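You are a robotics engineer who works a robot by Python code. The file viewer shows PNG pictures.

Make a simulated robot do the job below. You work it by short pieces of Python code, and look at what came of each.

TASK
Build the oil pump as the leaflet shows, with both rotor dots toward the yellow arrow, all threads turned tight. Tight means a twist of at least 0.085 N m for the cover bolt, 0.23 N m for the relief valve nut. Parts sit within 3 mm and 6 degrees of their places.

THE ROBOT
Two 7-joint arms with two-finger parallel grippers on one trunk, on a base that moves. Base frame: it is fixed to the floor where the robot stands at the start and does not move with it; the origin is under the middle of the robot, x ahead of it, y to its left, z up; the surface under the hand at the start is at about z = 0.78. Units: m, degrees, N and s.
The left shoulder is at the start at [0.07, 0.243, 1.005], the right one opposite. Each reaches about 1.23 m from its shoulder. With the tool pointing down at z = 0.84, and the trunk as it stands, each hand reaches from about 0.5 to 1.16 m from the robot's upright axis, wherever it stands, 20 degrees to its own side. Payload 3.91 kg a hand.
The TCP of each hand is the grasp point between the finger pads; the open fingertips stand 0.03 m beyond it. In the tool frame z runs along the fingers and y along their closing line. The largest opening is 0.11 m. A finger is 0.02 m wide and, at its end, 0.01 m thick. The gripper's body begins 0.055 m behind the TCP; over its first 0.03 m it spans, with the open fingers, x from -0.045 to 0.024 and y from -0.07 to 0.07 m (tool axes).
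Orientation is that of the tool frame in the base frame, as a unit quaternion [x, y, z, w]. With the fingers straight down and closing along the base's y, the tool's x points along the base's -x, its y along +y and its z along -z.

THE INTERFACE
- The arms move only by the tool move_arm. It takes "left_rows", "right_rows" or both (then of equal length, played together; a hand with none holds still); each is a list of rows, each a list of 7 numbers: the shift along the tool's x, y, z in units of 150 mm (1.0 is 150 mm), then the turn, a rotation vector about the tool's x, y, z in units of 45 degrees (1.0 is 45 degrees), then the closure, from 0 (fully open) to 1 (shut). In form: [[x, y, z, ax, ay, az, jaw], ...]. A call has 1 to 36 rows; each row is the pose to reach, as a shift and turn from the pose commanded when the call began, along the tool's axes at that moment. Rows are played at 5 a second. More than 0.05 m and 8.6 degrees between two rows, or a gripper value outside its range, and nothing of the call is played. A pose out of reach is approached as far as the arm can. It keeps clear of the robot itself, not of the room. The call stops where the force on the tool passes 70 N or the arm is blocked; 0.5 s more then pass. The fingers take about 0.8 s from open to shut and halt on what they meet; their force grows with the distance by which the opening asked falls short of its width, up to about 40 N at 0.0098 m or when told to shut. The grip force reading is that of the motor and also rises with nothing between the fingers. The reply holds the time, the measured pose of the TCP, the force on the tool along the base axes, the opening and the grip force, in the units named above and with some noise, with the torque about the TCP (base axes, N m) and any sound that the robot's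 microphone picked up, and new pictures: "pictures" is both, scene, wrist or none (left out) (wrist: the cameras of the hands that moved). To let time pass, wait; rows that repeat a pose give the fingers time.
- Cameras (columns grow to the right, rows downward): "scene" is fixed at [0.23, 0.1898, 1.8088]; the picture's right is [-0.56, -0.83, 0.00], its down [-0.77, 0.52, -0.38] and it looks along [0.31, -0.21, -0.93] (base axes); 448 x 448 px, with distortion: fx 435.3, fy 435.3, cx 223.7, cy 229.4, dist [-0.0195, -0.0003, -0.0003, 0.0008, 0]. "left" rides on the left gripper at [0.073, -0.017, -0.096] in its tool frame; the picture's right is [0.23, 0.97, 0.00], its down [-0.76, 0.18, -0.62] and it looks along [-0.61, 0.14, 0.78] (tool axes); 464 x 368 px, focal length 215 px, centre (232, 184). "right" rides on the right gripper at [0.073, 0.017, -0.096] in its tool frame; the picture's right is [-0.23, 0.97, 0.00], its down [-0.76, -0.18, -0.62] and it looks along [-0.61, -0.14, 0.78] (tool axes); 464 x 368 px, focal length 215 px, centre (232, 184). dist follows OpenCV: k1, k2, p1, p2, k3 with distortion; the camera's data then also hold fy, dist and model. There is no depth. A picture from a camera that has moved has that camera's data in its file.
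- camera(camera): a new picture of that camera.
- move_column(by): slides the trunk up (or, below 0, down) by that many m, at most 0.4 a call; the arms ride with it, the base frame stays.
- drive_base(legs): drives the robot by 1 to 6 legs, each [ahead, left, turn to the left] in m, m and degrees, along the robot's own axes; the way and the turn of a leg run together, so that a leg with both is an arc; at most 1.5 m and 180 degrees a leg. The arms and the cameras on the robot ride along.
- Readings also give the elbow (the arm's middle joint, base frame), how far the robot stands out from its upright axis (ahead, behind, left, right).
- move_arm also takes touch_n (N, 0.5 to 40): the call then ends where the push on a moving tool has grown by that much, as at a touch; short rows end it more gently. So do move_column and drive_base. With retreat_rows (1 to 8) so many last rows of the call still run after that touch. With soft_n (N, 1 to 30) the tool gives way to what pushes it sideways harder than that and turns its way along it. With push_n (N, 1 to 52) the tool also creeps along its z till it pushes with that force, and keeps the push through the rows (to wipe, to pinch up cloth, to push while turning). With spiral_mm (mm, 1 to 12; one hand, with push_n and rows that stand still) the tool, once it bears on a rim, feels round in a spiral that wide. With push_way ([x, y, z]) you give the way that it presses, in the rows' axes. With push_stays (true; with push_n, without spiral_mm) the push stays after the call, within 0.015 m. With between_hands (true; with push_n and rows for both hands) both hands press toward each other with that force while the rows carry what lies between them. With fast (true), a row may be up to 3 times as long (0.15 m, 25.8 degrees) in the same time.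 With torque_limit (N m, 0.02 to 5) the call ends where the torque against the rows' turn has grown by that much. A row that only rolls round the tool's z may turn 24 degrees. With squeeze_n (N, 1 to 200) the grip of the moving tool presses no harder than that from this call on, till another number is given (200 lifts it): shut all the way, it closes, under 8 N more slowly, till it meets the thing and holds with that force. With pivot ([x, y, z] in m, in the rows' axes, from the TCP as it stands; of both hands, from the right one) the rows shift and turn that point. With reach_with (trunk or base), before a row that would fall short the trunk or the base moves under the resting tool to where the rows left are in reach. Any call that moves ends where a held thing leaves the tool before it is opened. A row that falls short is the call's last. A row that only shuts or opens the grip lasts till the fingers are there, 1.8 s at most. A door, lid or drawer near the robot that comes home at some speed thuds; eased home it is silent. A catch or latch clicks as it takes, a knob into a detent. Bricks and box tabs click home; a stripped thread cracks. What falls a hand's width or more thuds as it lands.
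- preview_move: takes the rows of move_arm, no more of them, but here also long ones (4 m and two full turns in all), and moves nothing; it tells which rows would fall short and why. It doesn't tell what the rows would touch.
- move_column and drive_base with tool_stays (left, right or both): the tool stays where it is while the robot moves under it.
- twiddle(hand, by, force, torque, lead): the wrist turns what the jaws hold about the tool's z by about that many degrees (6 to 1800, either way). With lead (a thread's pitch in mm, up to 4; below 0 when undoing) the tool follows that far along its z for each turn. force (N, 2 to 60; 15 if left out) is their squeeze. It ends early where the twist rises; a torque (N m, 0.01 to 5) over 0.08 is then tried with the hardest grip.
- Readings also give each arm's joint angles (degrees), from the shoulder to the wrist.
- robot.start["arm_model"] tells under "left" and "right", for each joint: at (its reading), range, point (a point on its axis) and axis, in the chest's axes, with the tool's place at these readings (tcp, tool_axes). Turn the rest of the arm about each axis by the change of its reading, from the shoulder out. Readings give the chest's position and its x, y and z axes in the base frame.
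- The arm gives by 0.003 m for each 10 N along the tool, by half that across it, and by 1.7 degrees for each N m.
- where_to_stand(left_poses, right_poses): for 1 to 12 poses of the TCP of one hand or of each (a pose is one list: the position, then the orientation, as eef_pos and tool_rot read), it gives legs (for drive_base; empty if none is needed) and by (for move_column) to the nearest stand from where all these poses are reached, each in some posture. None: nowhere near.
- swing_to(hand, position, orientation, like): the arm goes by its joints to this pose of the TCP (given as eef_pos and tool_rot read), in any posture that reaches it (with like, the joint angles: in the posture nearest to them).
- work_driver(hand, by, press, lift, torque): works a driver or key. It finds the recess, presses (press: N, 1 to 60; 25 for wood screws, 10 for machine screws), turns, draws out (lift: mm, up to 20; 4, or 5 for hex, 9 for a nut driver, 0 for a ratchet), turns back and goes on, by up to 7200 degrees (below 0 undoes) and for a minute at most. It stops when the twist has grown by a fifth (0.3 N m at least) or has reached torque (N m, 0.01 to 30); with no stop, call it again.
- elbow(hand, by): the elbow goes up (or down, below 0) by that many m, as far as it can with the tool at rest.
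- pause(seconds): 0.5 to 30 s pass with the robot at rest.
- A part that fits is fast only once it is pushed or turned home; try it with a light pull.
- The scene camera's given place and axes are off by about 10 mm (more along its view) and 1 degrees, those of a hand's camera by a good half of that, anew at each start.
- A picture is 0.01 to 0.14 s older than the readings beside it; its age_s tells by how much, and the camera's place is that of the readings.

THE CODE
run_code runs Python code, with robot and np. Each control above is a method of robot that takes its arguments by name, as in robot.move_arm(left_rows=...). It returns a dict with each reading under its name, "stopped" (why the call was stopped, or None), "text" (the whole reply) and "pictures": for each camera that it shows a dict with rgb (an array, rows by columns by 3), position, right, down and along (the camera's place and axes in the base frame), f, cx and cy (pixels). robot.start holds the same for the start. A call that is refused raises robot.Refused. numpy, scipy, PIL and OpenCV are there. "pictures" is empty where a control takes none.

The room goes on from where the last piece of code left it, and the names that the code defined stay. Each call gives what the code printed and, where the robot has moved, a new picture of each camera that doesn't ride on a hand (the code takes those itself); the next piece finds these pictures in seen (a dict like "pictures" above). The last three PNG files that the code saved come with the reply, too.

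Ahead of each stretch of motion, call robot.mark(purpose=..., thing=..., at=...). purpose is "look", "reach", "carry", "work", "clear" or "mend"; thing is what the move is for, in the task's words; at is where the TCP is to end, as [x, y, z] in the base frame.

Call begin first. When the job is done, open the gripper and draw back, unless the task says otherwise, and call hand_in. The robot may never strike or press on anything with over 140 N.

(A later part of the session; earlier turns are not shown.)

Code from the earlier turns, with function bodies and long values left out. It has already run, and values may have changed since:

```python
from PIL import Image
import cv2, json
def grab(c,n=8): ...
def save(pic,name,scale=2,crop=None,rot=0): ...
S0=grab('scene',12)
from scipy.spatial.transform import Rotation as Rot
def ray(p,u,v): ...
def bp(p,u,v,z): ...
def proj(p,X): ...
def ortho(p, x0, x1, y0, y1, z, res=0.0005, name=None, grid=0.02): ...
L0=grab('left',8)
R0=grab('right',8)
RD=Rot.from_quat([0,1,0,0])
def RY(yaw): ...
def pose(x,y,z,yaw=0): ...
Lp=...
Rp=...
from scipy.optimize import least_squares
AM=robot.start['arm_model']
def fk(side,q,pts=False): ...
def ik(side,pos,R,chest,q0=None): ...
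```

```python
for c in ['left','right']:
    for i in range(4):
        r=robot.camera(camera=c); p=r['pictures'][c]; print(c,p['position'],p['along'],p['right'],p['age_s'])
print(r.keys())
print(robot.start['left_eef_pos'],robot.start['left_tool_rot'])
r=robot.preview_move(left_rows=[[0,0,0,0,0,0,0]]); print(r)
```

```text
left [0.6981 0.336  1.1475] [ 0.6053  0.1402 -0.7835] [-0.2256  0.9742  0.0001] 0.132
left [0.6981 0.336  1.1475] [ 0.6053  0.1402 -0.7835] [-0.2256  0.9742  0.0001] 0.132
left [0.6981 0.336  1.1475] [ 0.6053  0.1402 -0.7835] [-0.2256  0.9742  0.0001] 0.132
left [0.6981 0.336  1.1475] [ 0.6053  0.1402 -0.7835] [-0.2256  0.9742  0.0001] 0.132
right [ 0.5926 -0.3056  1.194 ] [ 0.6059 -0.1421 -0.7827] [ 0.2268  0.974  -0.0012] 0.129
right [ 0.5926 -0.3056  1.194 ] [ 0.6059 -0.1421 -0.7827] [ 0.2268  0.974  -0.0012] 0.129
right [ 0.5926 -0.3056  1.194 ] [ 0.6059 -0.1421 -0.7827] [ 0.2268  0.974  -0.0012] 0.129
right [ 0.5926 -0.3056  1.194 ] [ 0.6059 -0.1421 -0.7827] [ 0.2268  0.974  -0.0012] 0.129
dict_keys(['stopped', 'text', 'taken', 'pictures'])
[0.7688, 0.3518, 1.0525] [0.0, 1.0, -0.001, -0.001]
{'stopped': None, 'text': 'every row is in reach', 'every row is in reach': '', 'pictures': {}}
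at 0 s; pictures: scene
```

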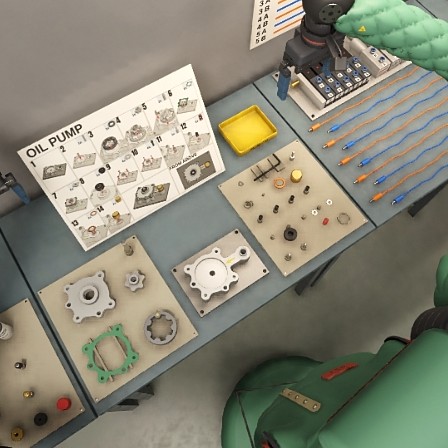

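```python
ST=dict(robot.start)
LOG=[]
def upd(r,show=True,hand=None):
    for k,v in r.items():
        if k not in('pictures',): ST[k]=v
    LOG.append({k:v for k,v in r.items() if k!='pictures'})
    if show: print(r['text'])
    return r
robot.mark(purpose='reach',thing='stand for the oil pump parts',at=[0.589,0.352,1.0525])
r=upd(robot.drive_base(legs=[[-0.18,0,0]]))
VIEWS={}
def shot(c,name,n=6):
    p=grab(c,n); 
    if c!='scene':
        p['tcp']=np.array(ST[c+'_eef_pos']); p['rot']=np.array(ST[c+'_tool_rot']); p['gap']=ST[c+'_finger_gap']
    p['cam']=c; VIEWS[name]=p; return p
VIEWS['S0']=S0; S0['cam']='scene'
for c,n,p in (('left','L0',L0),('right','R0',R0)):
    p['tcp']=np.array(robot.start[c+'_eef_pos']); p['rot']=np.array(robot.start[c+'_tool_rot']); p['cam']=c; p['gap']=0.11; VIEWS[n]=p
L1=shot('left','L1'); R1=shot('right','R1'); S1=shot('scene','S1')
for p in (L1,R1): print(p['position'],Rot.from_quat(p['rot']).inv().apply(p['position']-p['tcp']))
print(S1['position'])
save(L1,'a.png',3,None,180); save(R1,'b.png',3,None,180)
```

```text
clock: 1.9
left_eef_pos: [0.5897, 0.3508, 1.0531]
left_tool_rot: [0.001, 1.0, -0.001, -0.001]
left_ft_force: [-0.5, 0.2, 0.2]
left_ft_torque: [-0.02, 0.0, -0.02]
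left_finger_gap: 0.1099
left_finger_force: 0.0
left_joint angles: [91.7, 52.8, -65.3, 98.1, 94.7, -115.4, 46.5]
left_elbow: [0.2463, 0.6523, 1.0319]
right_eef_pos: [0.4845, -0.326, 1.0983]
right_tool_rot: [0.001, 1.0, 0.0, 0.0]
right_ft_force: [-0.3, 0.3, 0.4]
right_ft_torque: [-0.02, 0.01, -0.04]
right_finger_gap: 0.1099
right_finger_force: 0.1
right_joint angles: [99.3, 57.5, -68.3, 110.3, -74.2, 115.3, -122.7]
right_elbow: [0.2048, -0.6798, 1.0735]
trunk travel left (down, up): [-0.45, 0.49]
robot x, y, heading: [-0.1795, 0.0014, -0.1]
stands out: [0.835, 0.27, 0.748, 0.773]
chest position: [-0.1711, -0.0006, 1.0042]
chest axes: [[1.0, -0.0014, -0.008], [0.0014, 1.0, 0.0], [0.008, -0.0001, 1.0]]
[0.5182 0.3339 1.1494] [ 0.0717 -0.0172 -0.0961]
[ 0.4117 -0.307   1.1945] [ 0.0728  0.0189 -0.0962]
[0.23   0.1898 1.8088]
at 2 s; pictures: scene, a.png, b.png
```

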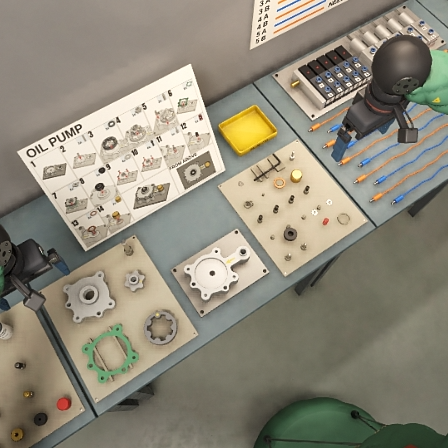

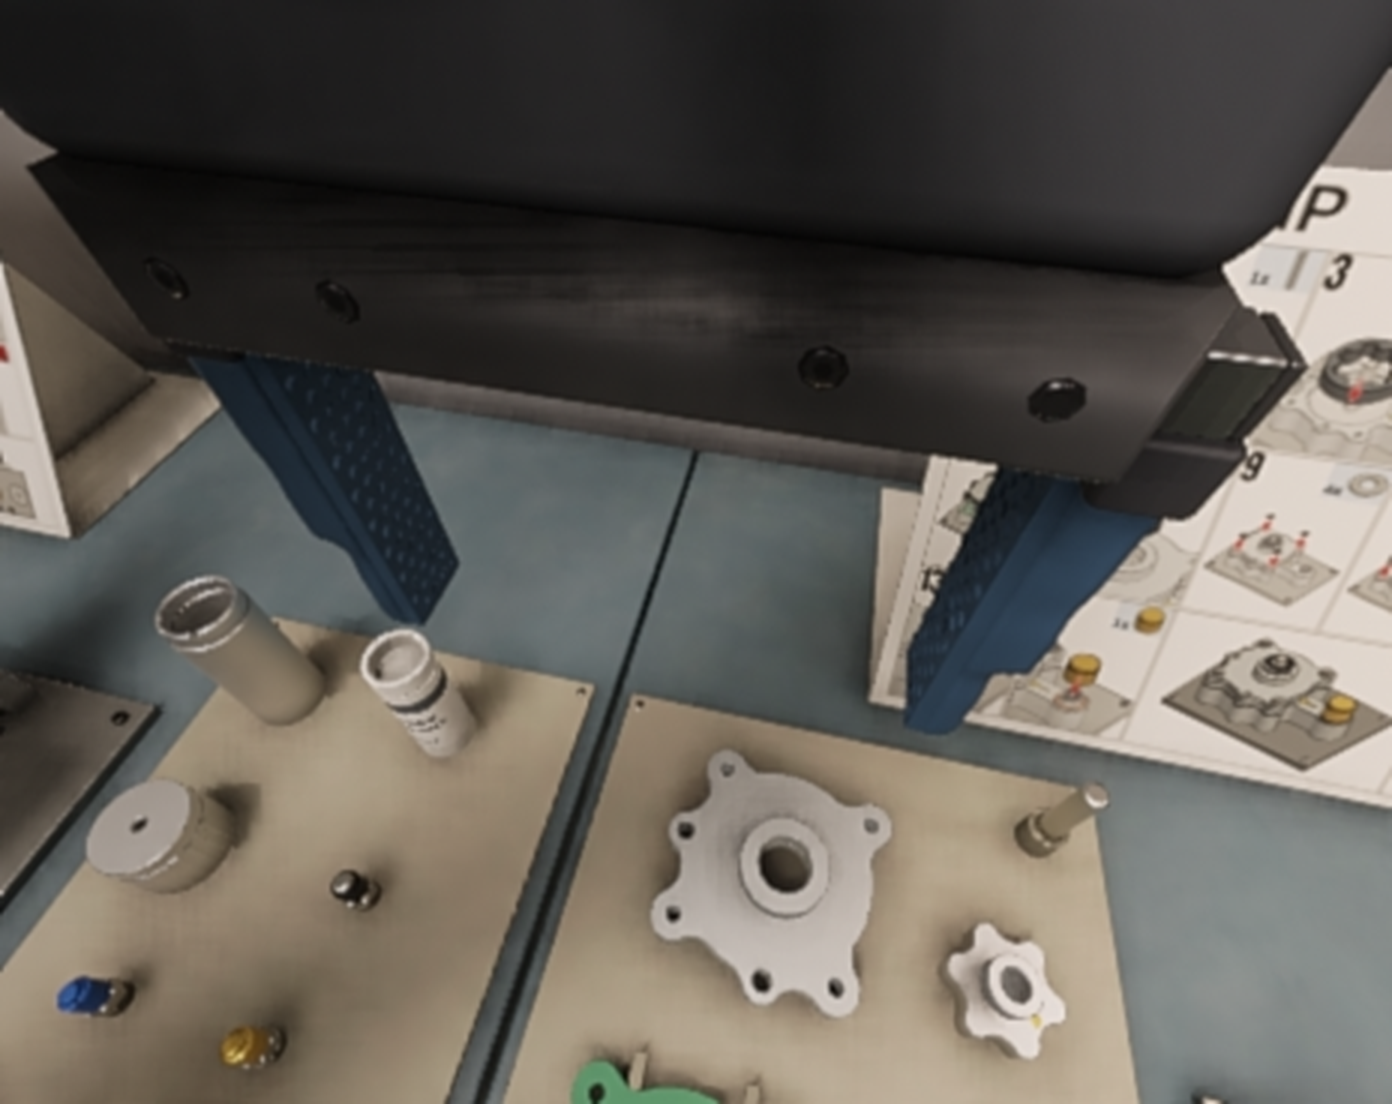

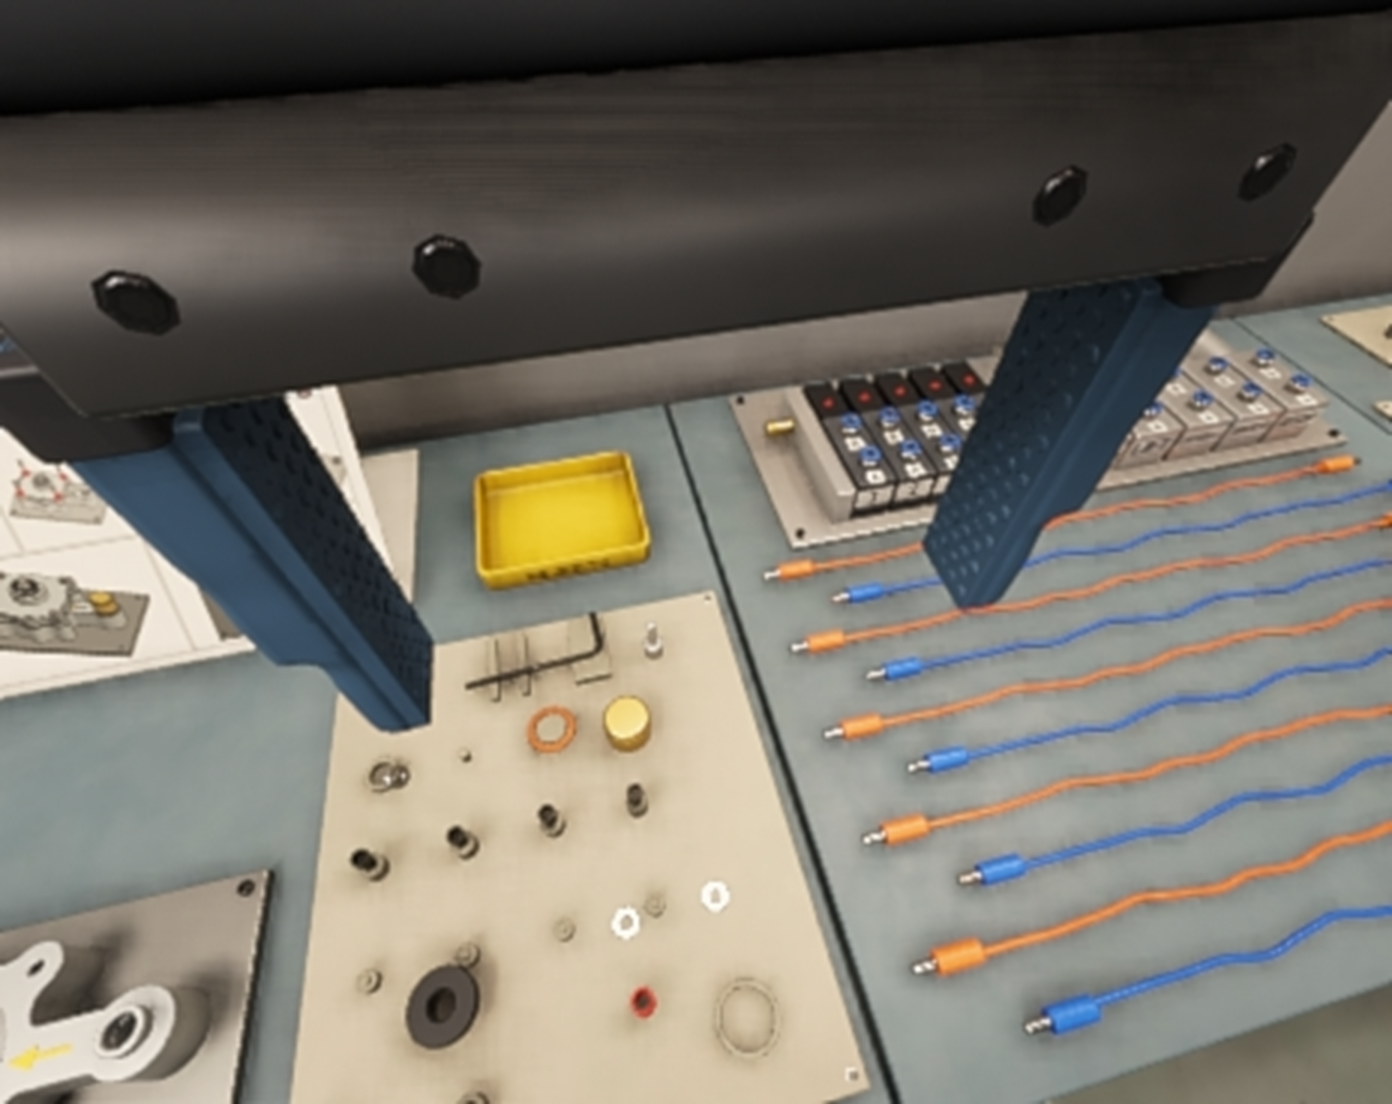

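```python
def zoom(p,box,s,name,pts=None,gamma=1.0,step=10):
    x0,y0,x1,y1=box
    M=np.array([[s,0,-x0*s],[0,s,-y0*s]],float)
    im=np.clip(p['rgb'],0,255)
    im=(255*(im/255)**gamma).astype(np.uint8)
    o=cv2.warpAffine(im,M,(int((x1-x0)*s),int((y1-y0)*s)),flags=cv2.INTER_CUBIC)
    for g in range(int(np.ceil(x0/step))*step,int(x1),step):
        c=int((g-x0)*s); cv2.line(o,(c,0),(c,8),(255,0,0),1); cv2.putText(o,str(g),(c-12,20),0,0.4,(255,0,0),1)
    for g in range(int(np.ceil(y0/step))*step,int(y1),step):
        c=int((g-y0)*s); cv2.line(o,(0,c),(8,c),(255,0,0),1); cv2.putText(o,str(g),(10,c+4),0,0.4,(255,0,0),1)
    if pts is not None:
        for q in np.atleast_2d(pts):
            if np.all(np.isfinite(q)) and abs(q).max()<5000: cv2.circle(o,(int(round((q[0]-x0)*s*16)),int(round((q[1]-y0)*s*16))),20,(255,0,255),-1,cv2.LINE_AA,4)
    if name: Image.fromarray(o).save(name)
    return o
zoom(L1,(40,0,290,150),6,'a.png')
zoom(R1,(160,0,400,180),6,'b.png')
zoom(S1,(30,220,280,410),6,'c.png')
```

```text
at 2 s; pictures: a.png, b.png, c.png
```

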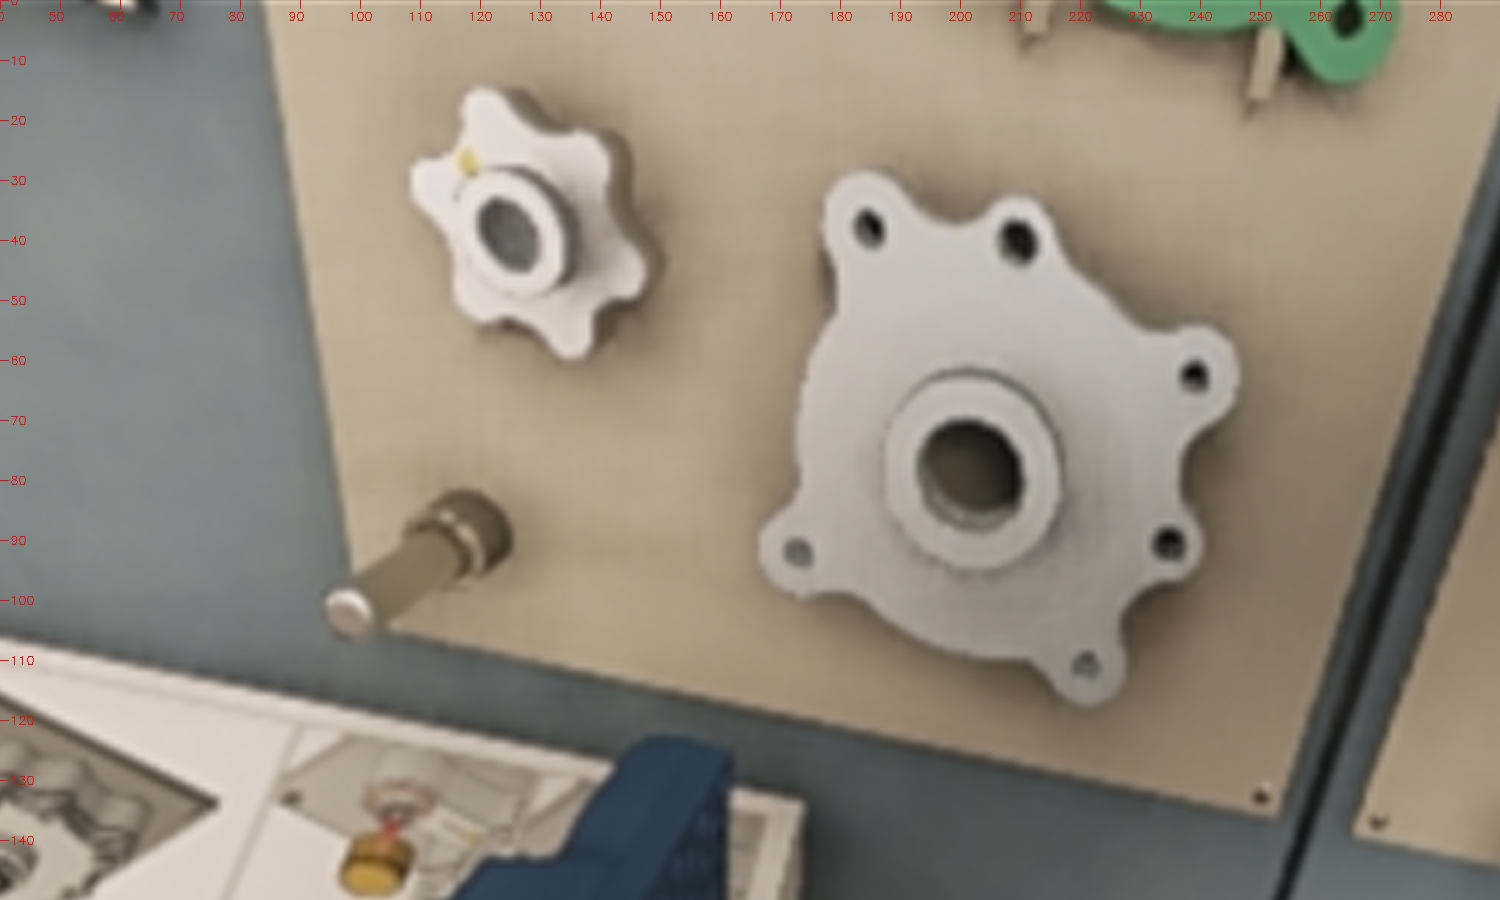

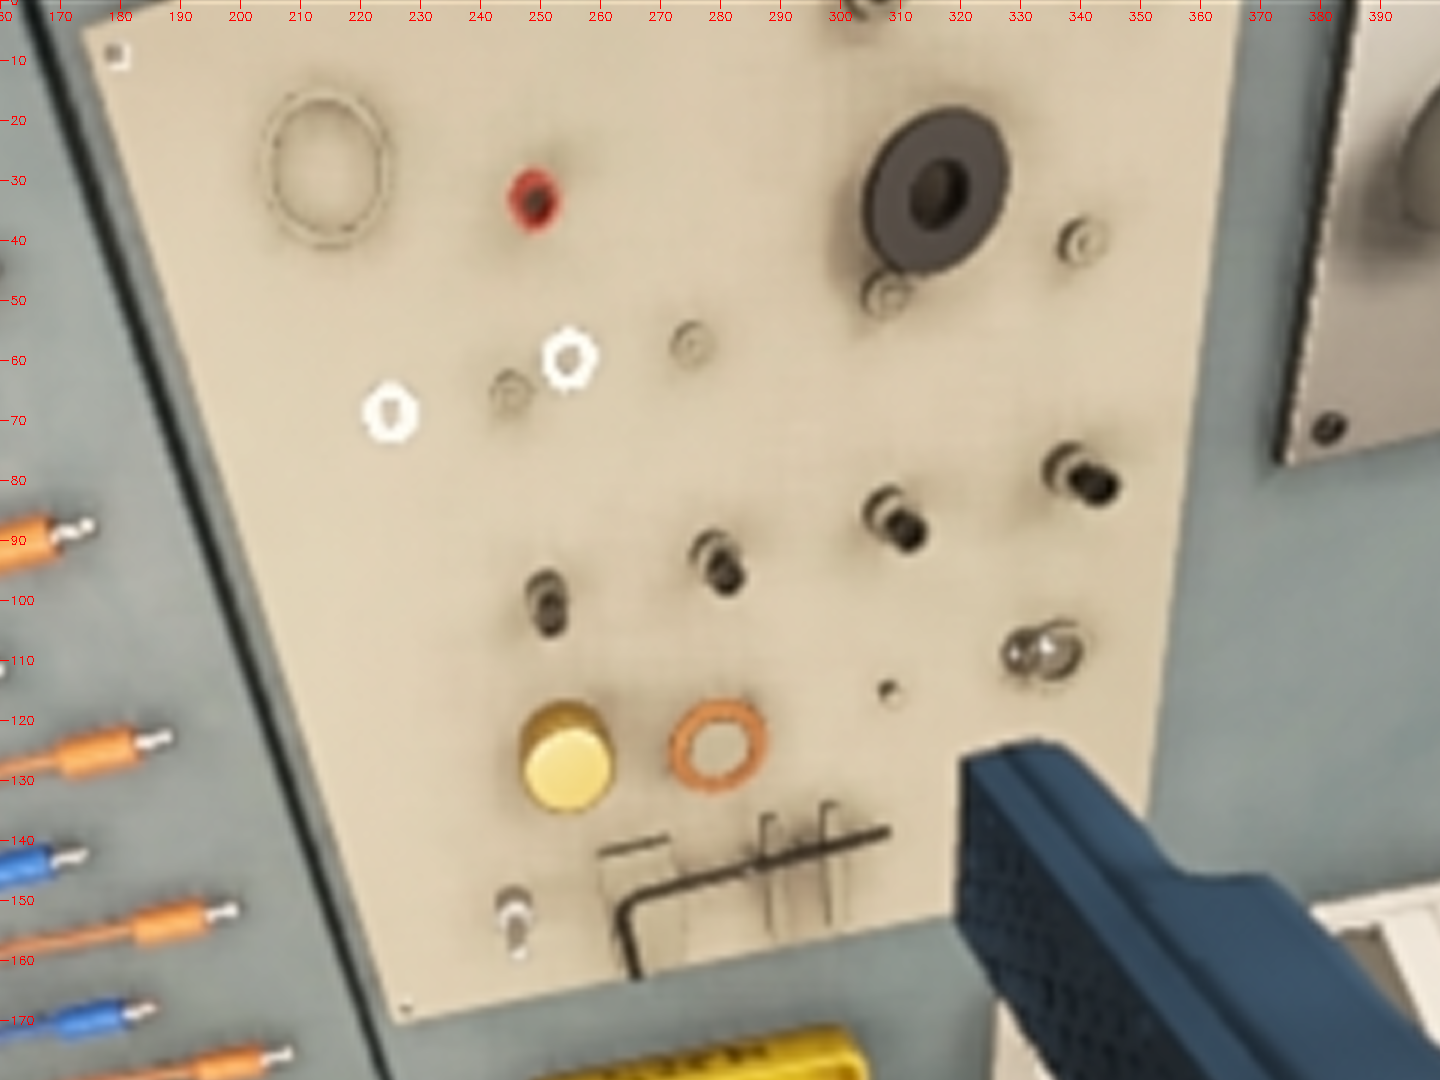

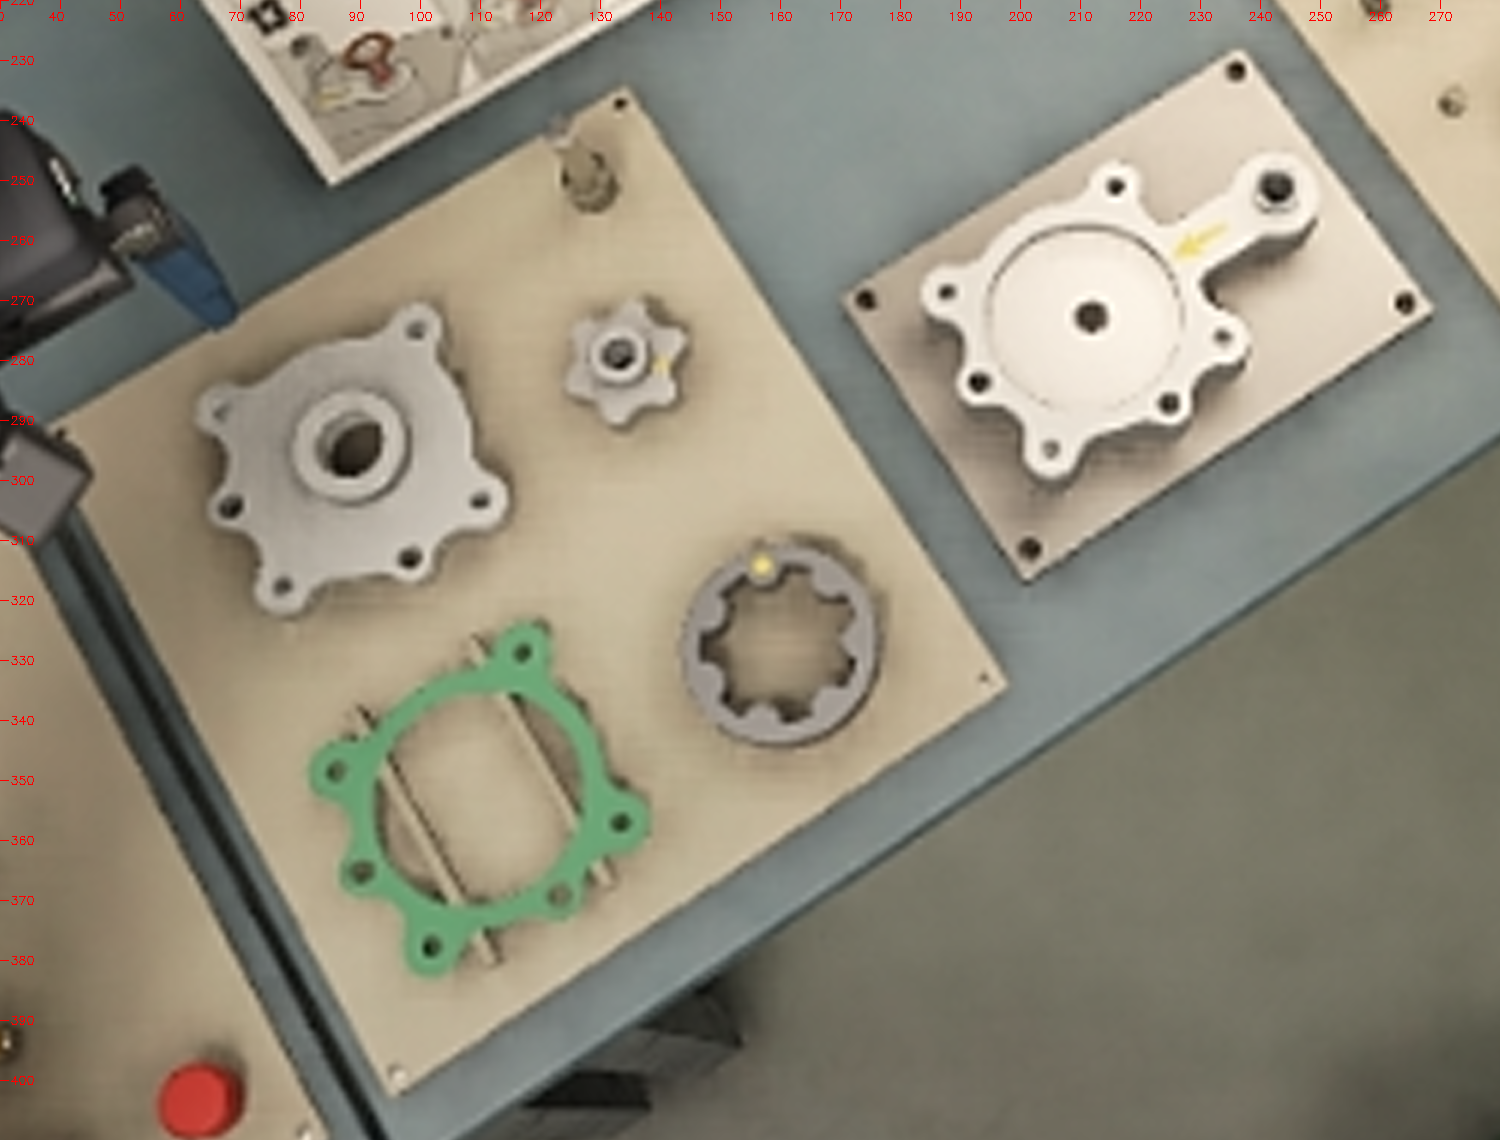

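```python
OBS={}  # (view,point)->(u,v,sigma)
def addobs(view,d,off=(0,0),s=1,pil=False,sig=0.4):
    for k,(a,b) in d.items():
        OBS[(view,k)]=(a/s+off[0]-(0.5-0.5/s if pil else 0),b/s+off[1]-(0.5-0.5/s if pil else 0),sig)
addobs('S1',dict(cFR=(417,330),cFL=(220,412),cDL=(231,508),cNL=(283,586),cDN=(410,559),cNR=(481,500),cBoss=(351,445),iHub=(618,355),shaftTop=(556,133),
  tL_FR=(627,86),tL_NR=(1009,686),tL_NL=(396,1098),fsFL=(865,300),fsFR=(1236,70),fsNR=(1405,302),fsNL=(1030,548),
  hFL=(946,292),hFR=(1115,187),hNR=(1223,337),hNL=(1051,449),hDL=(979,382),hDN=(1169,403),hShaft=(1092,317),hValve=(1276,187),
  gFR=(523,652),gFL=(335,772),gDL=(361,872),gNL=(431,946),gDN=(560,895),gNR=(621,823)),(30,220),6,sig=0.3)
addobs('S1',dict(tL_FL=(44,433)),(30,220),6,True)
addobs('S1',dict(tR_FL=(88,425),tR_FR=(650,97),tR_NR=(1143,675),tR_NL=(562,1065),w1=(870,540),w2=(766,610),w3=(250,410),seal=(598,763),nut=(643,345),cu=(522,405),keyEnd=(345,387)),(205,125),7,True,sig=0.3)
addobs('L1',dict(cFR=(798,551),cFL=(1086,664),cDL=(1169,543),cNL=(1194,376),cDN=(1018,243),cNR=(870,229),cBoss=(972,471),iHub=(509,234),shaftTop=(349,612),tL_FL=(1277,817),gFL=(1348,17)),(40,0),6)
addobs('R1',dict(tR_NR=(82,32),tR_FR=(396,1024),fsFR=(1329,428),w1=(390,412),w2=(569,359),seal=(937,191),nut=(568,765),cu=(718,745),keyEnd=(888,832)),(160,0),6)
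addobs('R1',dict(hValve=(1392-124,1104-1030),hFR=(1392-37,1104-967)),(0,0),3,True,sig=0.6)
addobs('R0',dict(tR_FR=(503,226),tR_FL=(902,122),w3=(815,93),keyEnd=(765,81),nut=(581,24)),(0,0),2.5,True,sig=0.6)
addobs('L0',dict(tL_FL=(724,49)),(0,0),2.5,True,sig=0.6)
CAL={'scene':np.zeros(6),'left':np.zeros(6),'right':np.zeros(6)}
DV={}; PTS={}
def camR(p): 
    A=np.array([p['right'],p['down'],p['along']],float).T
    u,_,vt=np.linalg.svd(A); return u@vt
def corrected(p,cal=None,dv=None):
    cal=CAL[p['cam']] if cal is None else cal
    A=camR(p); o=np.array(p['position'],float)+A@cal[:3]*1e-3
    A=A@Rot.from_rotvec(np.radians(cal[3:6])).as_matrix()
    if dv is not None:
        o=o+dv[:3]*1e-3; A=Rot.from_rotvec(np.radians(dv[3:])).as_matrix()@A
    q=dict(p); q['position']=o; q['right'],q['down'],q['along']=A.T
    return q
def V(name): return corrected(VIEWS[name],None,DV.get(name))
def tri(name,views=None):
    A=np.zeros((3,3)); b=np.zeros(3); n=0
    for (v,k),(u_,v_,s) in OBS.items():
        if k==name and (views is None or v in views):
            o,d=ray(V(v),u_,v_); M=np.eye(3)-np.outer(d,d); A+=M; b+=M@o; n+=1; last=(v,u_,v_)
    if n<2: return bp(V(last[0]),last[1],last[2],0.79)
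    return np.linalg.solve(A,b)
SAMEZ=[['tL_FR','tL_NR','tL_NL','tL_FL','tR_FL','tR_FR','tR_NR','tR_NL'],['cFR','cFL','cDL','cNL','cDN','cNR'],['fsFL','fsFR','fsNR','fsNL'],['hFL','hFR','hNR','hNL','hDL','hDN'],['gFR','gFL','gDL','gNL','gDN','gNR'],['w1','w2','w3']]
EXTRA=[]
SIGP,SIGR=0.7,0.08
def BA(verbose=True):
    names=sorted({k for v,k in OBS}); views=sorted({v for v,k in OBS if VIEWS[v]['cam']!='scene'})
    for k in names:
        if k not in PTS: PTS[k]=tri(k)
    cams=['scene','left','right']
    x0=np.r_[np.concatenate([CAL[c] for c in cams]),np.concatenate([DV.get(v,np.zeros(6)) for v in views]),np.concatenate([PTS[k]*1e3 for k in names])]
    ip={k:i for i,k in enumerate(names)}; iv={v:i for i,v in enumerate(views)}
    byv={}
    for (v,k),o in OBS.items(): byv.setdefault(v,[]).append((ip[k],)+tuple(o))
    byv={v:np.array(a) for v,a in byv.items()}
    nv=len(views); z0=np.array([PTS[k][2] for k in names])
    def un(x): return {c:x[6*i:6*i+6] for i,c in enumerate(cams)},x[18:18+6*nv].reshape(-1,6),x[18+6*nv:].reshape(-1,3)*1e-3
    def f(x):
        cal,dv,X=un(x); out=[]
        for v,a in byv.items():
            p=corrected(VIEWS[v],cal[VIEWS[v]['cam']],dv[iv[v]] if v in iv else None)
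            e=((proj(p,X[a[:,0].astype(int)])-a[:,1:3])/a[:,3:4]).ravel()
            out.append(e/(1+(e/2.5)**2)**0.25)
        out.append(cal['scene']/np.array([8,8,15,.8,.8,.8]))
        for c in cams[1:]: out.append(cal[c]/np.array([4,4,6,.5,.5,.5]))
        out.append((dv/np.array([SIGP]*3+[SIGR]*3)).ravel())
        for g in SAMEZ:
            ii=[ip[k] for k in g if k in ip]
            if len(ii)>1: out.append((X[ii,2]-X[ii,2].mean())/0.0001)
        out.append((X[:,2]-z0)/0.1)
        for fn in EXTRA: out.append(np.atleast_1d(fn({k:X[i] for k,i in ip.items()},cal)))
        return np.concatenate(out)
    s=least_squares(f,x0,method='lm')
    cal,dv,X=un(s.x); CAL.update({c:cal[c].copy() for c in cams})
    for v in views: DV[v]=dv[iv[v]].copy()
    for k in names: PTS[k]=X[ip[k]].copy()
    sd=np.sqrt(np.diag(np.linalg.inv(s.jac.T@s.jac)))
    global SD; SD={k:sd[18+6*nv+3*i:][:3] for k,i in ip.items()}
    if verbose:
        print('cost',s.cost,'n',len(s.fun),len(s.x))
        for i,c in enumerate(cams): print(c,np.round(CAL[c],2),'+-',np.round(sd[6*i:6*i+6],2))
        for v,a in byv.items():
            e=proj(V(v),X[a[:,0].astype(int)])-a[:,1:3]; en=np.linalg.norm(e,axis=1); j=en.argmax()
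            print(v,len(a),'rms %.2f'%np.sqrt((en**2).mean()),'worst',names[int(a[j,0])],np.round(e[j],2),np.round(DV.get(v,np.zeros(6)),2))
def pp(*ks):
    for k in (ks or sorted(PTS)): print(k,np.round(PTS[k]*1e3,1),np.round(SD.get(k,0),1))
BA(); pp()
```

```text
cost 12.411149439929032 n 257 168
scene [ 1.19 -6.13 -5.94 -0.27  0.78 -0.71] +- [6.1  5.74 6.22 0.31 0.31 0.24]
left [-0.93 -0.32 -6.19  0.13 -0.08 -0.16] +- [3.49 3.26 4.64 0.42 0.41 0.31]
right [ 2.4  -1.5   5.26  0.11 -0.13 -0.05] +- [3.48 3.3  4.35 0.37 0.36 0.29]
S1 42 rms 0.14 worst tR_NR [-0.01 -0.38] [0. 0. 0. 0. 0. 0.]
L1 11 rms 0.18 worst cFL [0.36 0.21] [ 0.05  0.16  0.1   0.01 -0.01 -0.  ]
R1 11 rms 0.26 worst hFR [-0.12 -0.51] [-0.26  0.1  -0.16  0.    0.03  0.02]
R0 5 rms 0.23 worst tR_FL [-0.12  0.25] [ 0.29 -0.03  0.08 -0.   -0.03 -0.02]
L0 1 rms 0.22 worst tL_FL [-0.17 -0.14] [-0.11 -0.2  -0.04 -0.02  0.01  0.  ]
cBoss [598.5 304.8 807.5] [4.7 3.9 7.9]
cDL [606.5 357.1 795.6] [4.8 4.3 7. ]
cDN [550.3 307.5 795.6] [4.4 3.9 7. ]
cFL [643.3 342.8 795.6] [5.  4.2 7. ]
cFR [631.  262.  795.6] [4.8 3.8 7. ]
cNL [567.5 353.9 795.6] [4.5 4.3 7. ]
cNR [555.5 273.6 795.6] [4.4 3.8 7. ]
cu [ 599.  -254.6  791.2] [4.2 3.9 4.8]
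fsFL [544.7 104.  789.5] [4.  3.4 4.7]
fsFR [545.5 -79.6 789.5] [4.  3.6 4.7]
fsNL [422.1 102.3 789.5] [4.  3.5 4.7]
fsNR [423.1 -80.2 789.5] [4.  3.6 4.7]
gDL [456.4 378.2 791.4] [4.3 4.4 7.2]
gDN [408.2 319.8 791.4] [4.2 4.1 7.2]
gFL [494.5 369.7 791.4] [4.3 4.3 7.2]
gFR [495.2 288.2 791.4] [4.3 3.9 7.2]
gNL [418.5 368.7 791.4] [4.2 4.4 7.2]
gNR [418.5 287.9 791.4] [4.1 3.9 7.2]
hDL [483.2  86.1 816.9] [3.9 3.4 4.7]
hDN [435.3  28.4 816.9] [3.9 3.5 4.7]
hFL [521.6  77.6 816.9] [3.9 3.4 4.7]
hFR [522.3  -2.9 816.9] [3.9 3.5 4.7]
hNL [445.2  77.  816.9] [3.9 3.4 4.7]
hNR [445.8  -4.3 816.9] [3.9 3.5 4.7]
hShaft [487.8  30.5 790. ] [ 25.2  15.6 100. ]
hValve [484.7 -55.8 823.4] [3.9 3.5 4.5]
iHub [572.5 199.  812.2] [4.4 3.5 7. ]
keyEnd [ 641.7 -202.   792.8] [4.1 3.7 4.5]
nut [ 590.4 -303.5  801.9] [4.2 3.9 4.5]
seal [ 464.  -188.8  797.3] [4.  3.7 4.5]
shaftTop [648.2 175.3 856.3] [4.7 3.5 6.6]
tL_FL [681.6 410.  781.9] [4.4 4.2 4.3]
tL_FR [683.1 139.  781.9] [4.2 3.5 4.3]
tL_NL [379.9 406.1 781.9] [4.3 4.2 4.3]
tL_NR [382.5 137.5 781.9] [4.  3.5 4.3]
tR_FL [ 685.4 -113.9  781.9] [4.2 3.7 4.3]
tR_FR [ 687.2 -384.5  781.9] [4.5 4.4 4.3]
tR_NL [ 383.2 -115.3  781.9] [4.1 3.6 4.3]
tR_NR [ 385.6 -386.6  781.9] [4.4 4.4 4.3]
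w1 [ 483.  -334.2  783.9] [4.2 4.1 4.5]
w2 [ 481.6 -283.1  783.9] [4.1 3.9 4.5]
w3 [ 656.3 -169.1  783.9] [4.2 3.7 4.5]
at 2 s; pictures: none, as the robot has not moved
```

```python
from scipy.spatial.transform import Slerp
EST={}; JAW={'left':0.0,'right':0.0}
def meas(h): return np.array(ST[h+'_eef_pos'],float),Rot.from_quat(ST[h+'_tool_rot'])
for h in ('left','right'): EST[h]=meas(h)
def yaw_of(R): 
    x=R.apply([-1,0,0]); return np.degrees(np.arctan2(x[1],x[0]))
def tilt_of(R):
    z=R.apply([0,0,1]); return np.degrees(z[:2])
def J(gap): return float(np.clip(1-gap/0.11,0,1))
def mkrows(h,wps,v=0.04,w=8.0,blend=0.03,hold=0,ramp=2.0):
    # wps: (pos, yaw|Rot|None, gap|None); yaw values are unwrapped degrees
    p0,R0=EST[h]; P=[p0]; Rs=[R0]; Js=[JAW[h]]
    for (p,r,g) in wps:
        P.append(np.array(p,float)); Rs.append(Rs[-1] if r is None else (r if isinstance(r,Rot) else RY(r))); Js.append(Js[-1] if g is None else J(g))
    n=len(wps); K=60
    DP=[];DQ=[];DJ=[]
    for i in range(n):
        t=np.linspace(0,1,K,endpoint=False) if i<n-1 else np.linspace(0,1,K+1)
        DP.append(P[i]+np.outer(t,P[i+1]-P[i])); DJ.append(Js[i]+t*(Js[i+1]-Js[i]))
        DQ.append(Slerp([0,1],Rot.concatenate([Rs[i],Rs[i+1]]))(t))
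    DP=np.vstack(DP); DJ=np.concatenate(DJ); DQ=Rot.concatenate(DQ)
    for i in range(1,n):
        l0=np.linalg.norm(P[i]-P[i-1]); l1=np.linalg.norm(P[i+1]-P[i]); b=min(blend,l0*0.45,l1*0.45)
        if b<1e-4: continue
        a0=max(1,int(K*b/l0)); a1=max(1,int(K*b/l1)); c=i*K; A=DP[c-a0].copy(); B=DP[c+a1].copy()
        t=np.r_[np.linspace(0,.5,a0,endpoint=False),np.linspace(.5,1,a1+1)][:,None]
        DP[c-a0:c+a1+1]=(1-t)**2*A+2*t*(1-t)*P[i]+t**2*B
    ds=np.maximum.reduce([np.linalg.norm(np.diff(DP,axis=0),axis=1)/v,np.degrees((DQ[:-1].inv()*DQ[1:]).magnitude())/w,np.abs(np.diff(DJ))/0.25])+1e-9
    S=np.r_[0,np.cumsum(ds)]; N=int(np.ceil(S[-1]+ramp-1e-6)); N=max(N,1)
    k=np.arange(N)+0.5; sp=np.minimum(1,np.minimum(k,N-k)/max(ramp,1e-6)) if ramp>0 else np.ones(N)
    s=np.cumsum(sp)/sp.sum()*S[-1]; s=np.minimum(s,S[-1])
    Q=Slerp(S,DQ)(s); rows=[]
    for i,si in enumerate(s):
        p=np.array([np.interp(si,S,DP[:,j]) for j in range(3)])
        rows.append(list(R0.inv().apply(p-p0)/0.15)+list(np.degrees((R0.inv()*Q[i]).as_rotvec())/45)+[float(np.clip(np.interp(si,S,DJ),0,1))])
    rows+= [rows[-1]]*hold
    return [[float(a) for a in r] for r in rows],(P[-1],Rs[-1]),Js[-1]
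def brief(h,r):
    p,R=meas(h)
    print('t=%.1f %s pos'%(ST['clock'],h),np.round(p*1e3,1),'est',np.round(EST[h][0]*1e3,1),'yaw %.2f'%yaw_of(R),'tilt',np.round(tilt_of(R),2),'F',ST[h+'_ft_force'],'T',ST[h+'_ft_torque'],'gap',ST[h+'_finger_gap'],'gf',ST[h+'_finger_force'],'q',ST[h+'_joint angles'],'stopped:',r['stopped'])
    std=('clock','left_','right_','trunk travel','robot x','stands out','chest ')
    for l in r['text'].split('\n'):
        if not l.startswith(std): print('   >>',l)
def go(h,wps,v=0.04,w=8.0,blend=0.03,hold=0,ramp=2.0,check=True,**kw):
    rows,end,j=mkrows(h,wps,v,w,blend,hold,ramp)
    if check:
        pv=robot.preview_move(**{h+'_rows':rows})
        if 'every row is in reach' not in pv['text']: print('PREVIEW:',pv['text']); raise RuntimeError('reach')
    r=upd(robot.move_arm(**{h+'_rows':rows},**kw),False); JAW[h]=j
    if r['stopped'] or any(k in kw for k in ('push_n','soft_n')): EST[h]=meas(h)
    else: EST[h]=end
    brief(h,r); return r
robot.mark(purpose='reach',thing='shaft',at=[0.648,0.175,0.868])
r=go('left',[((0.648,0.175,1.02),0,None)],pictures='wrist')
L2=shot('left','L2')
for p in (r['pictures']['left'],L2): print(p['position'],Rot.from_quat(L2['rot']).inv().apply(p['position']-L2['tcp']))
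save(L2,'a.png',3,None,180)
```

```text
t=4.4 left pos [ 650.   175.1 1021.1] est [ 648.  175. 1020.] yaw -0.11 tilt [-0.11  0.  ] F [0.1, 0.1, -0.4] T [0.0, -0.01, 0.03] gap 0.1099 gf 0.0 q [101.1, 38.7, -82.9, 91.9, 99.0, -103.3, 54.7] stopped: None
   >> left joints allow a turn about the tool's z of: [220.0, -120.0]
[0.5775 0.1582 1.1163] [ 0.0727 -0.017  -0.0951]
[0.5775 0.1582 1.1163] [ 0.0727 -0.017  -0.0951]
at 4 s; pictures: scene, a.png
```

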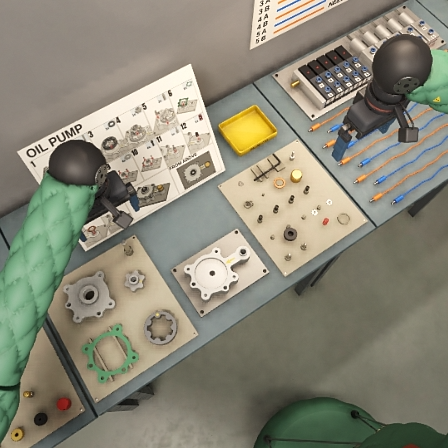

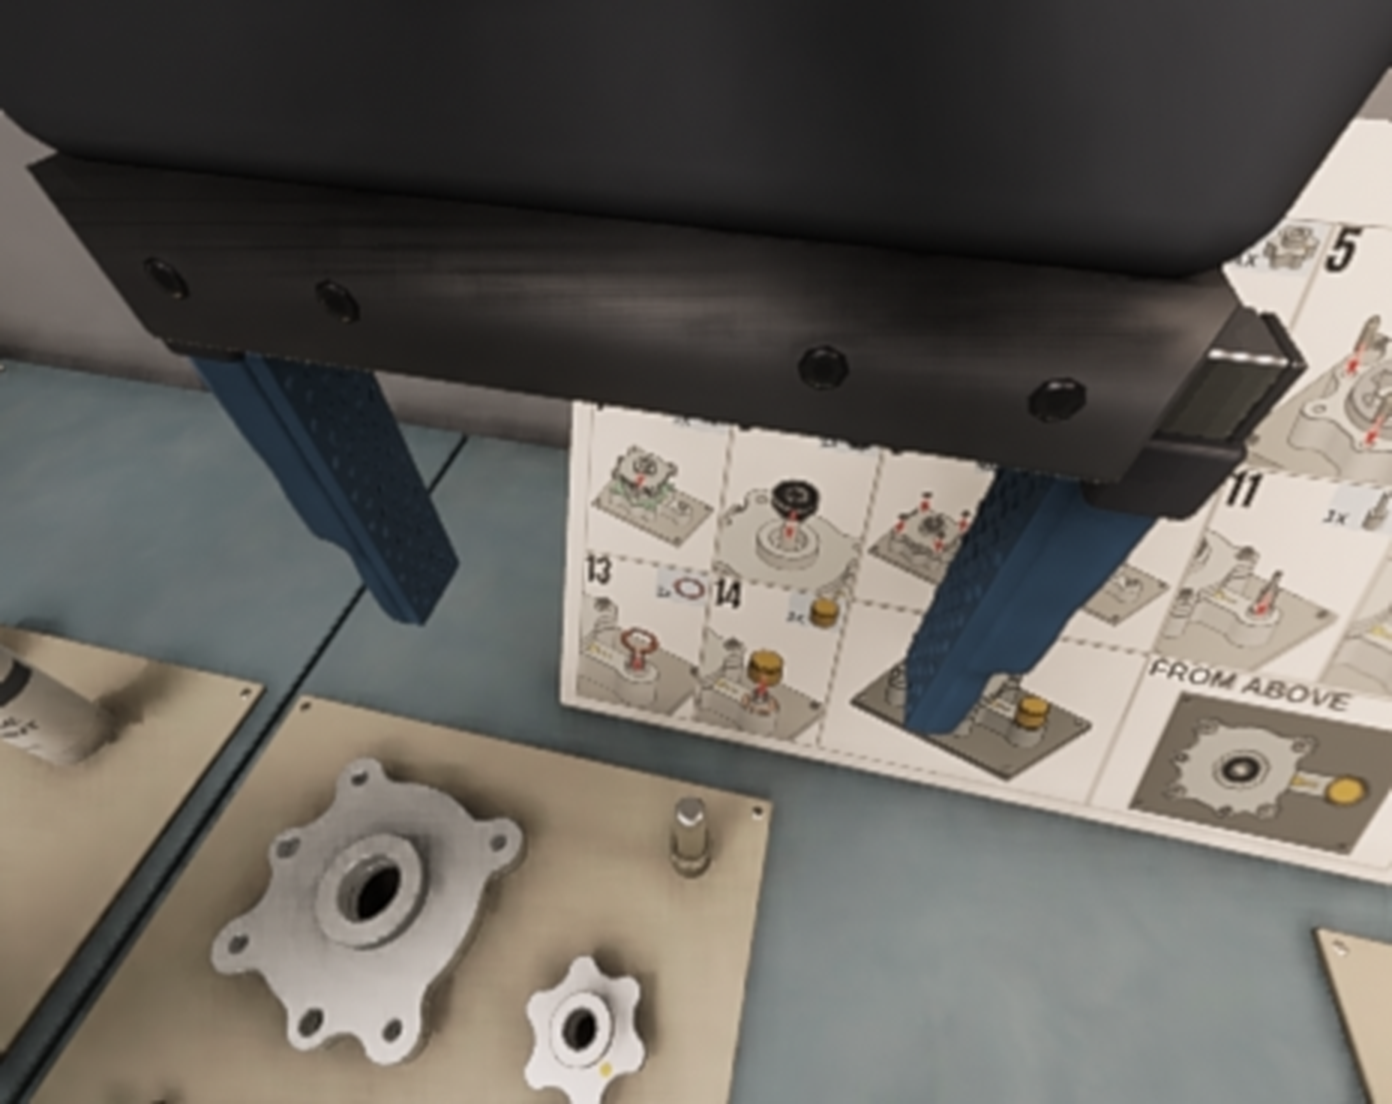

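```python
from scipy.ndimage import map_coordinates, gaussian_filter
def bpn(p,uv,z):
    uv=np.atleast_2d(uv).astype(float)
    if p.get('dist') is not None:
        K=np.array([[p['f'],0,p['cx']],[0,p.get('fy',p['f']),p['cy']],[0,0,1.]])
        xy=cv2.undistortPoints(uv[:,None,:],K,np.array(p['dist'],float))[:,0]
    else: xy=(uv-[p['cx'],p['cy']])/p['f']
    d=np.outer(xy[:,0],p['right'])+np.outer(xy[:,1],p['down'])+p['along']
    return p['position']+d*((z-p['position'][2])/d[:,2])[:,None]
def circ(c,r,a=None):
    a=np.linspace(0,2*np.pi,48,endpoint=False) if a is None else a
    return np.asarray(c)+np.stack([r*np.cos(a),r*np.sin(a),0*a],-1)
def samp(p,uv):
    im=p['rgb']; return np.stack([map_coordinates(im[...,i],[uv[...,1],uv[...,0]],order=3,mode='nearest') for i in range(3)],-1)
def fitcircle(p,c,r,win=2.0,pol=0,sect=None,fixr=False,it=3,n=64,wt=None):
    # horizontal circle at height c[2]; pol +1: brighter outside, -1: darker outside, 0: any colour edge. sect: list of (a0,a1) degrees
    c=np.array(c,float)
    a=np.linspace(0,2*np.pi,n,endpoint=False) if sect is None else np.radians(np.concatenate([np.linspace(a0,a1,max(4,int(n*(a1-a0)/360))) for a0,a1 in sect]))
    for k in range(it):
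        w=win if k==0 else max(1.2,win/(k+1))
        U=proj(p,circ(c,r,a)); T=proj(p,circ(c,r,a+1e-3))-U; Nn=np.stack([T[:,1],-T[:,0]],-1); Nn/=np.linalg.norm(Nn,axis=1)[:,None]
        Nn*=np.sign(((proj(p,circ(c,r*1.01,a))-U)*Nn).sum(1))[:,None]
        t=np.arange(-w-0.5,w+0.5001,0.1); G=U[:,None,:]+Nn[:,None,:]*t[None,:,None]
        I=samp(p,G); D=I[:,10:]-I[:,:-10]; tt=t[5:-5]
        if wt is not None: g=D@np.array(wt,float)
        else: g=np.linalg.norm(D,axis=-1) if pol==0 else pol*D.sum(-1)/1.73
        j=g.argmax(1); st=g[np.arange(len(a)),j]
        H,Wd=p['rgb'].shape[:2]
        ok=(j>0)&(j<len(tt)-1)&(st>3)&(U[:,0]>2)&(U[:,0]<Wd-3)&(U[:,1]>2)&(U[:,1]<H-3)
        if ok.sum()<6: return None
        E=(U+Nn*tt[j][:,None])[ok]; X=bpn(p,E,c[2]); sc=np.linalg.norm(bpn(p,E+Nn[ok]*0.1,c[2])-X,axis=1)*10
        wgt=np.sqrt(np.minimum(st[ok]/np.percentile(st[ok],60),1))
        f=lambda x:(np.linalg.norm(X[:,:2]-x[:2]*1e-3,axis=1)-(r if fixr else x[2]*1e-3))/sc*wgt
        s=least_squares(f,np.r_[c[:2],r]*1e3,loss='cauchy',f_scale=0.25)
        c[:2]=s.x[:2]*1e-3
        if not fixr: r=s.x[2]*1e-3
    return dict(c=c,r=r,uv=proj(p,c)[0],E=E,q=float((np.abs(s.fun)<0.35).sum()/len(a)),mad=float(np.median(np.abs(s.fun))))
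FEAT={}  # name -> dict(r=..,pol=..,sect=..)
def measure(view,names,add=True,win=2.5,sig=0.25,shift=(0,0),qmin=0.55,**kw):
    p=V(view); out={}
    for k in names:
        F=dict(FEAT[k]); F.update(kw); r=F.pop('r'); c=PTS[k].copy()
        if shift!=(0,0): c=bpn(p,proj(p,c)+shift,c[2])[0]
        res=fitcircle(p,c,r,win=win,**F)
        if res is None: print(k,'none'); continue
        out[k]=res; d=res['uv']-proj(p,PTS[k])[0]
        print('%-9s'%k,'c',np.round(res['c']*1e3,2),'r %.2f'%(res['r']*1e3),'dpx',np.round(d,2),'q %.2f mad %.2f'%(res['q'],res['mad']),'' if res['q']>=qmin else 'REJ')
        if add and res['q']>=qmin: OBS[(view,k)]=(res['uv'][0],res['uv'][1],sig)
    return out
def overlay(view,res,box,s,name,gamma=1.0,extra=None):
    p=V(view) if isinstance(view,str) else view
    pts=[np.zeros((0,2))]+[np.vstack([proj(p,circ(r['c'],r['r'],np.linspace(0,2*np.pi,24,endpoint=False))),r['uv'][None]]) for r in res.values() if r]
    if extra is not None: pts.append(proj(p,extra))
    return zoom(p,box,s,name,np.vstack(pts),gamma)
zoom(V('L2'),(190,0,410,150),6.5,'a.png',proj(V('L2'),np.array(list(PTS.values()))))
```

```text
at 4 s; pictures: a.png
```

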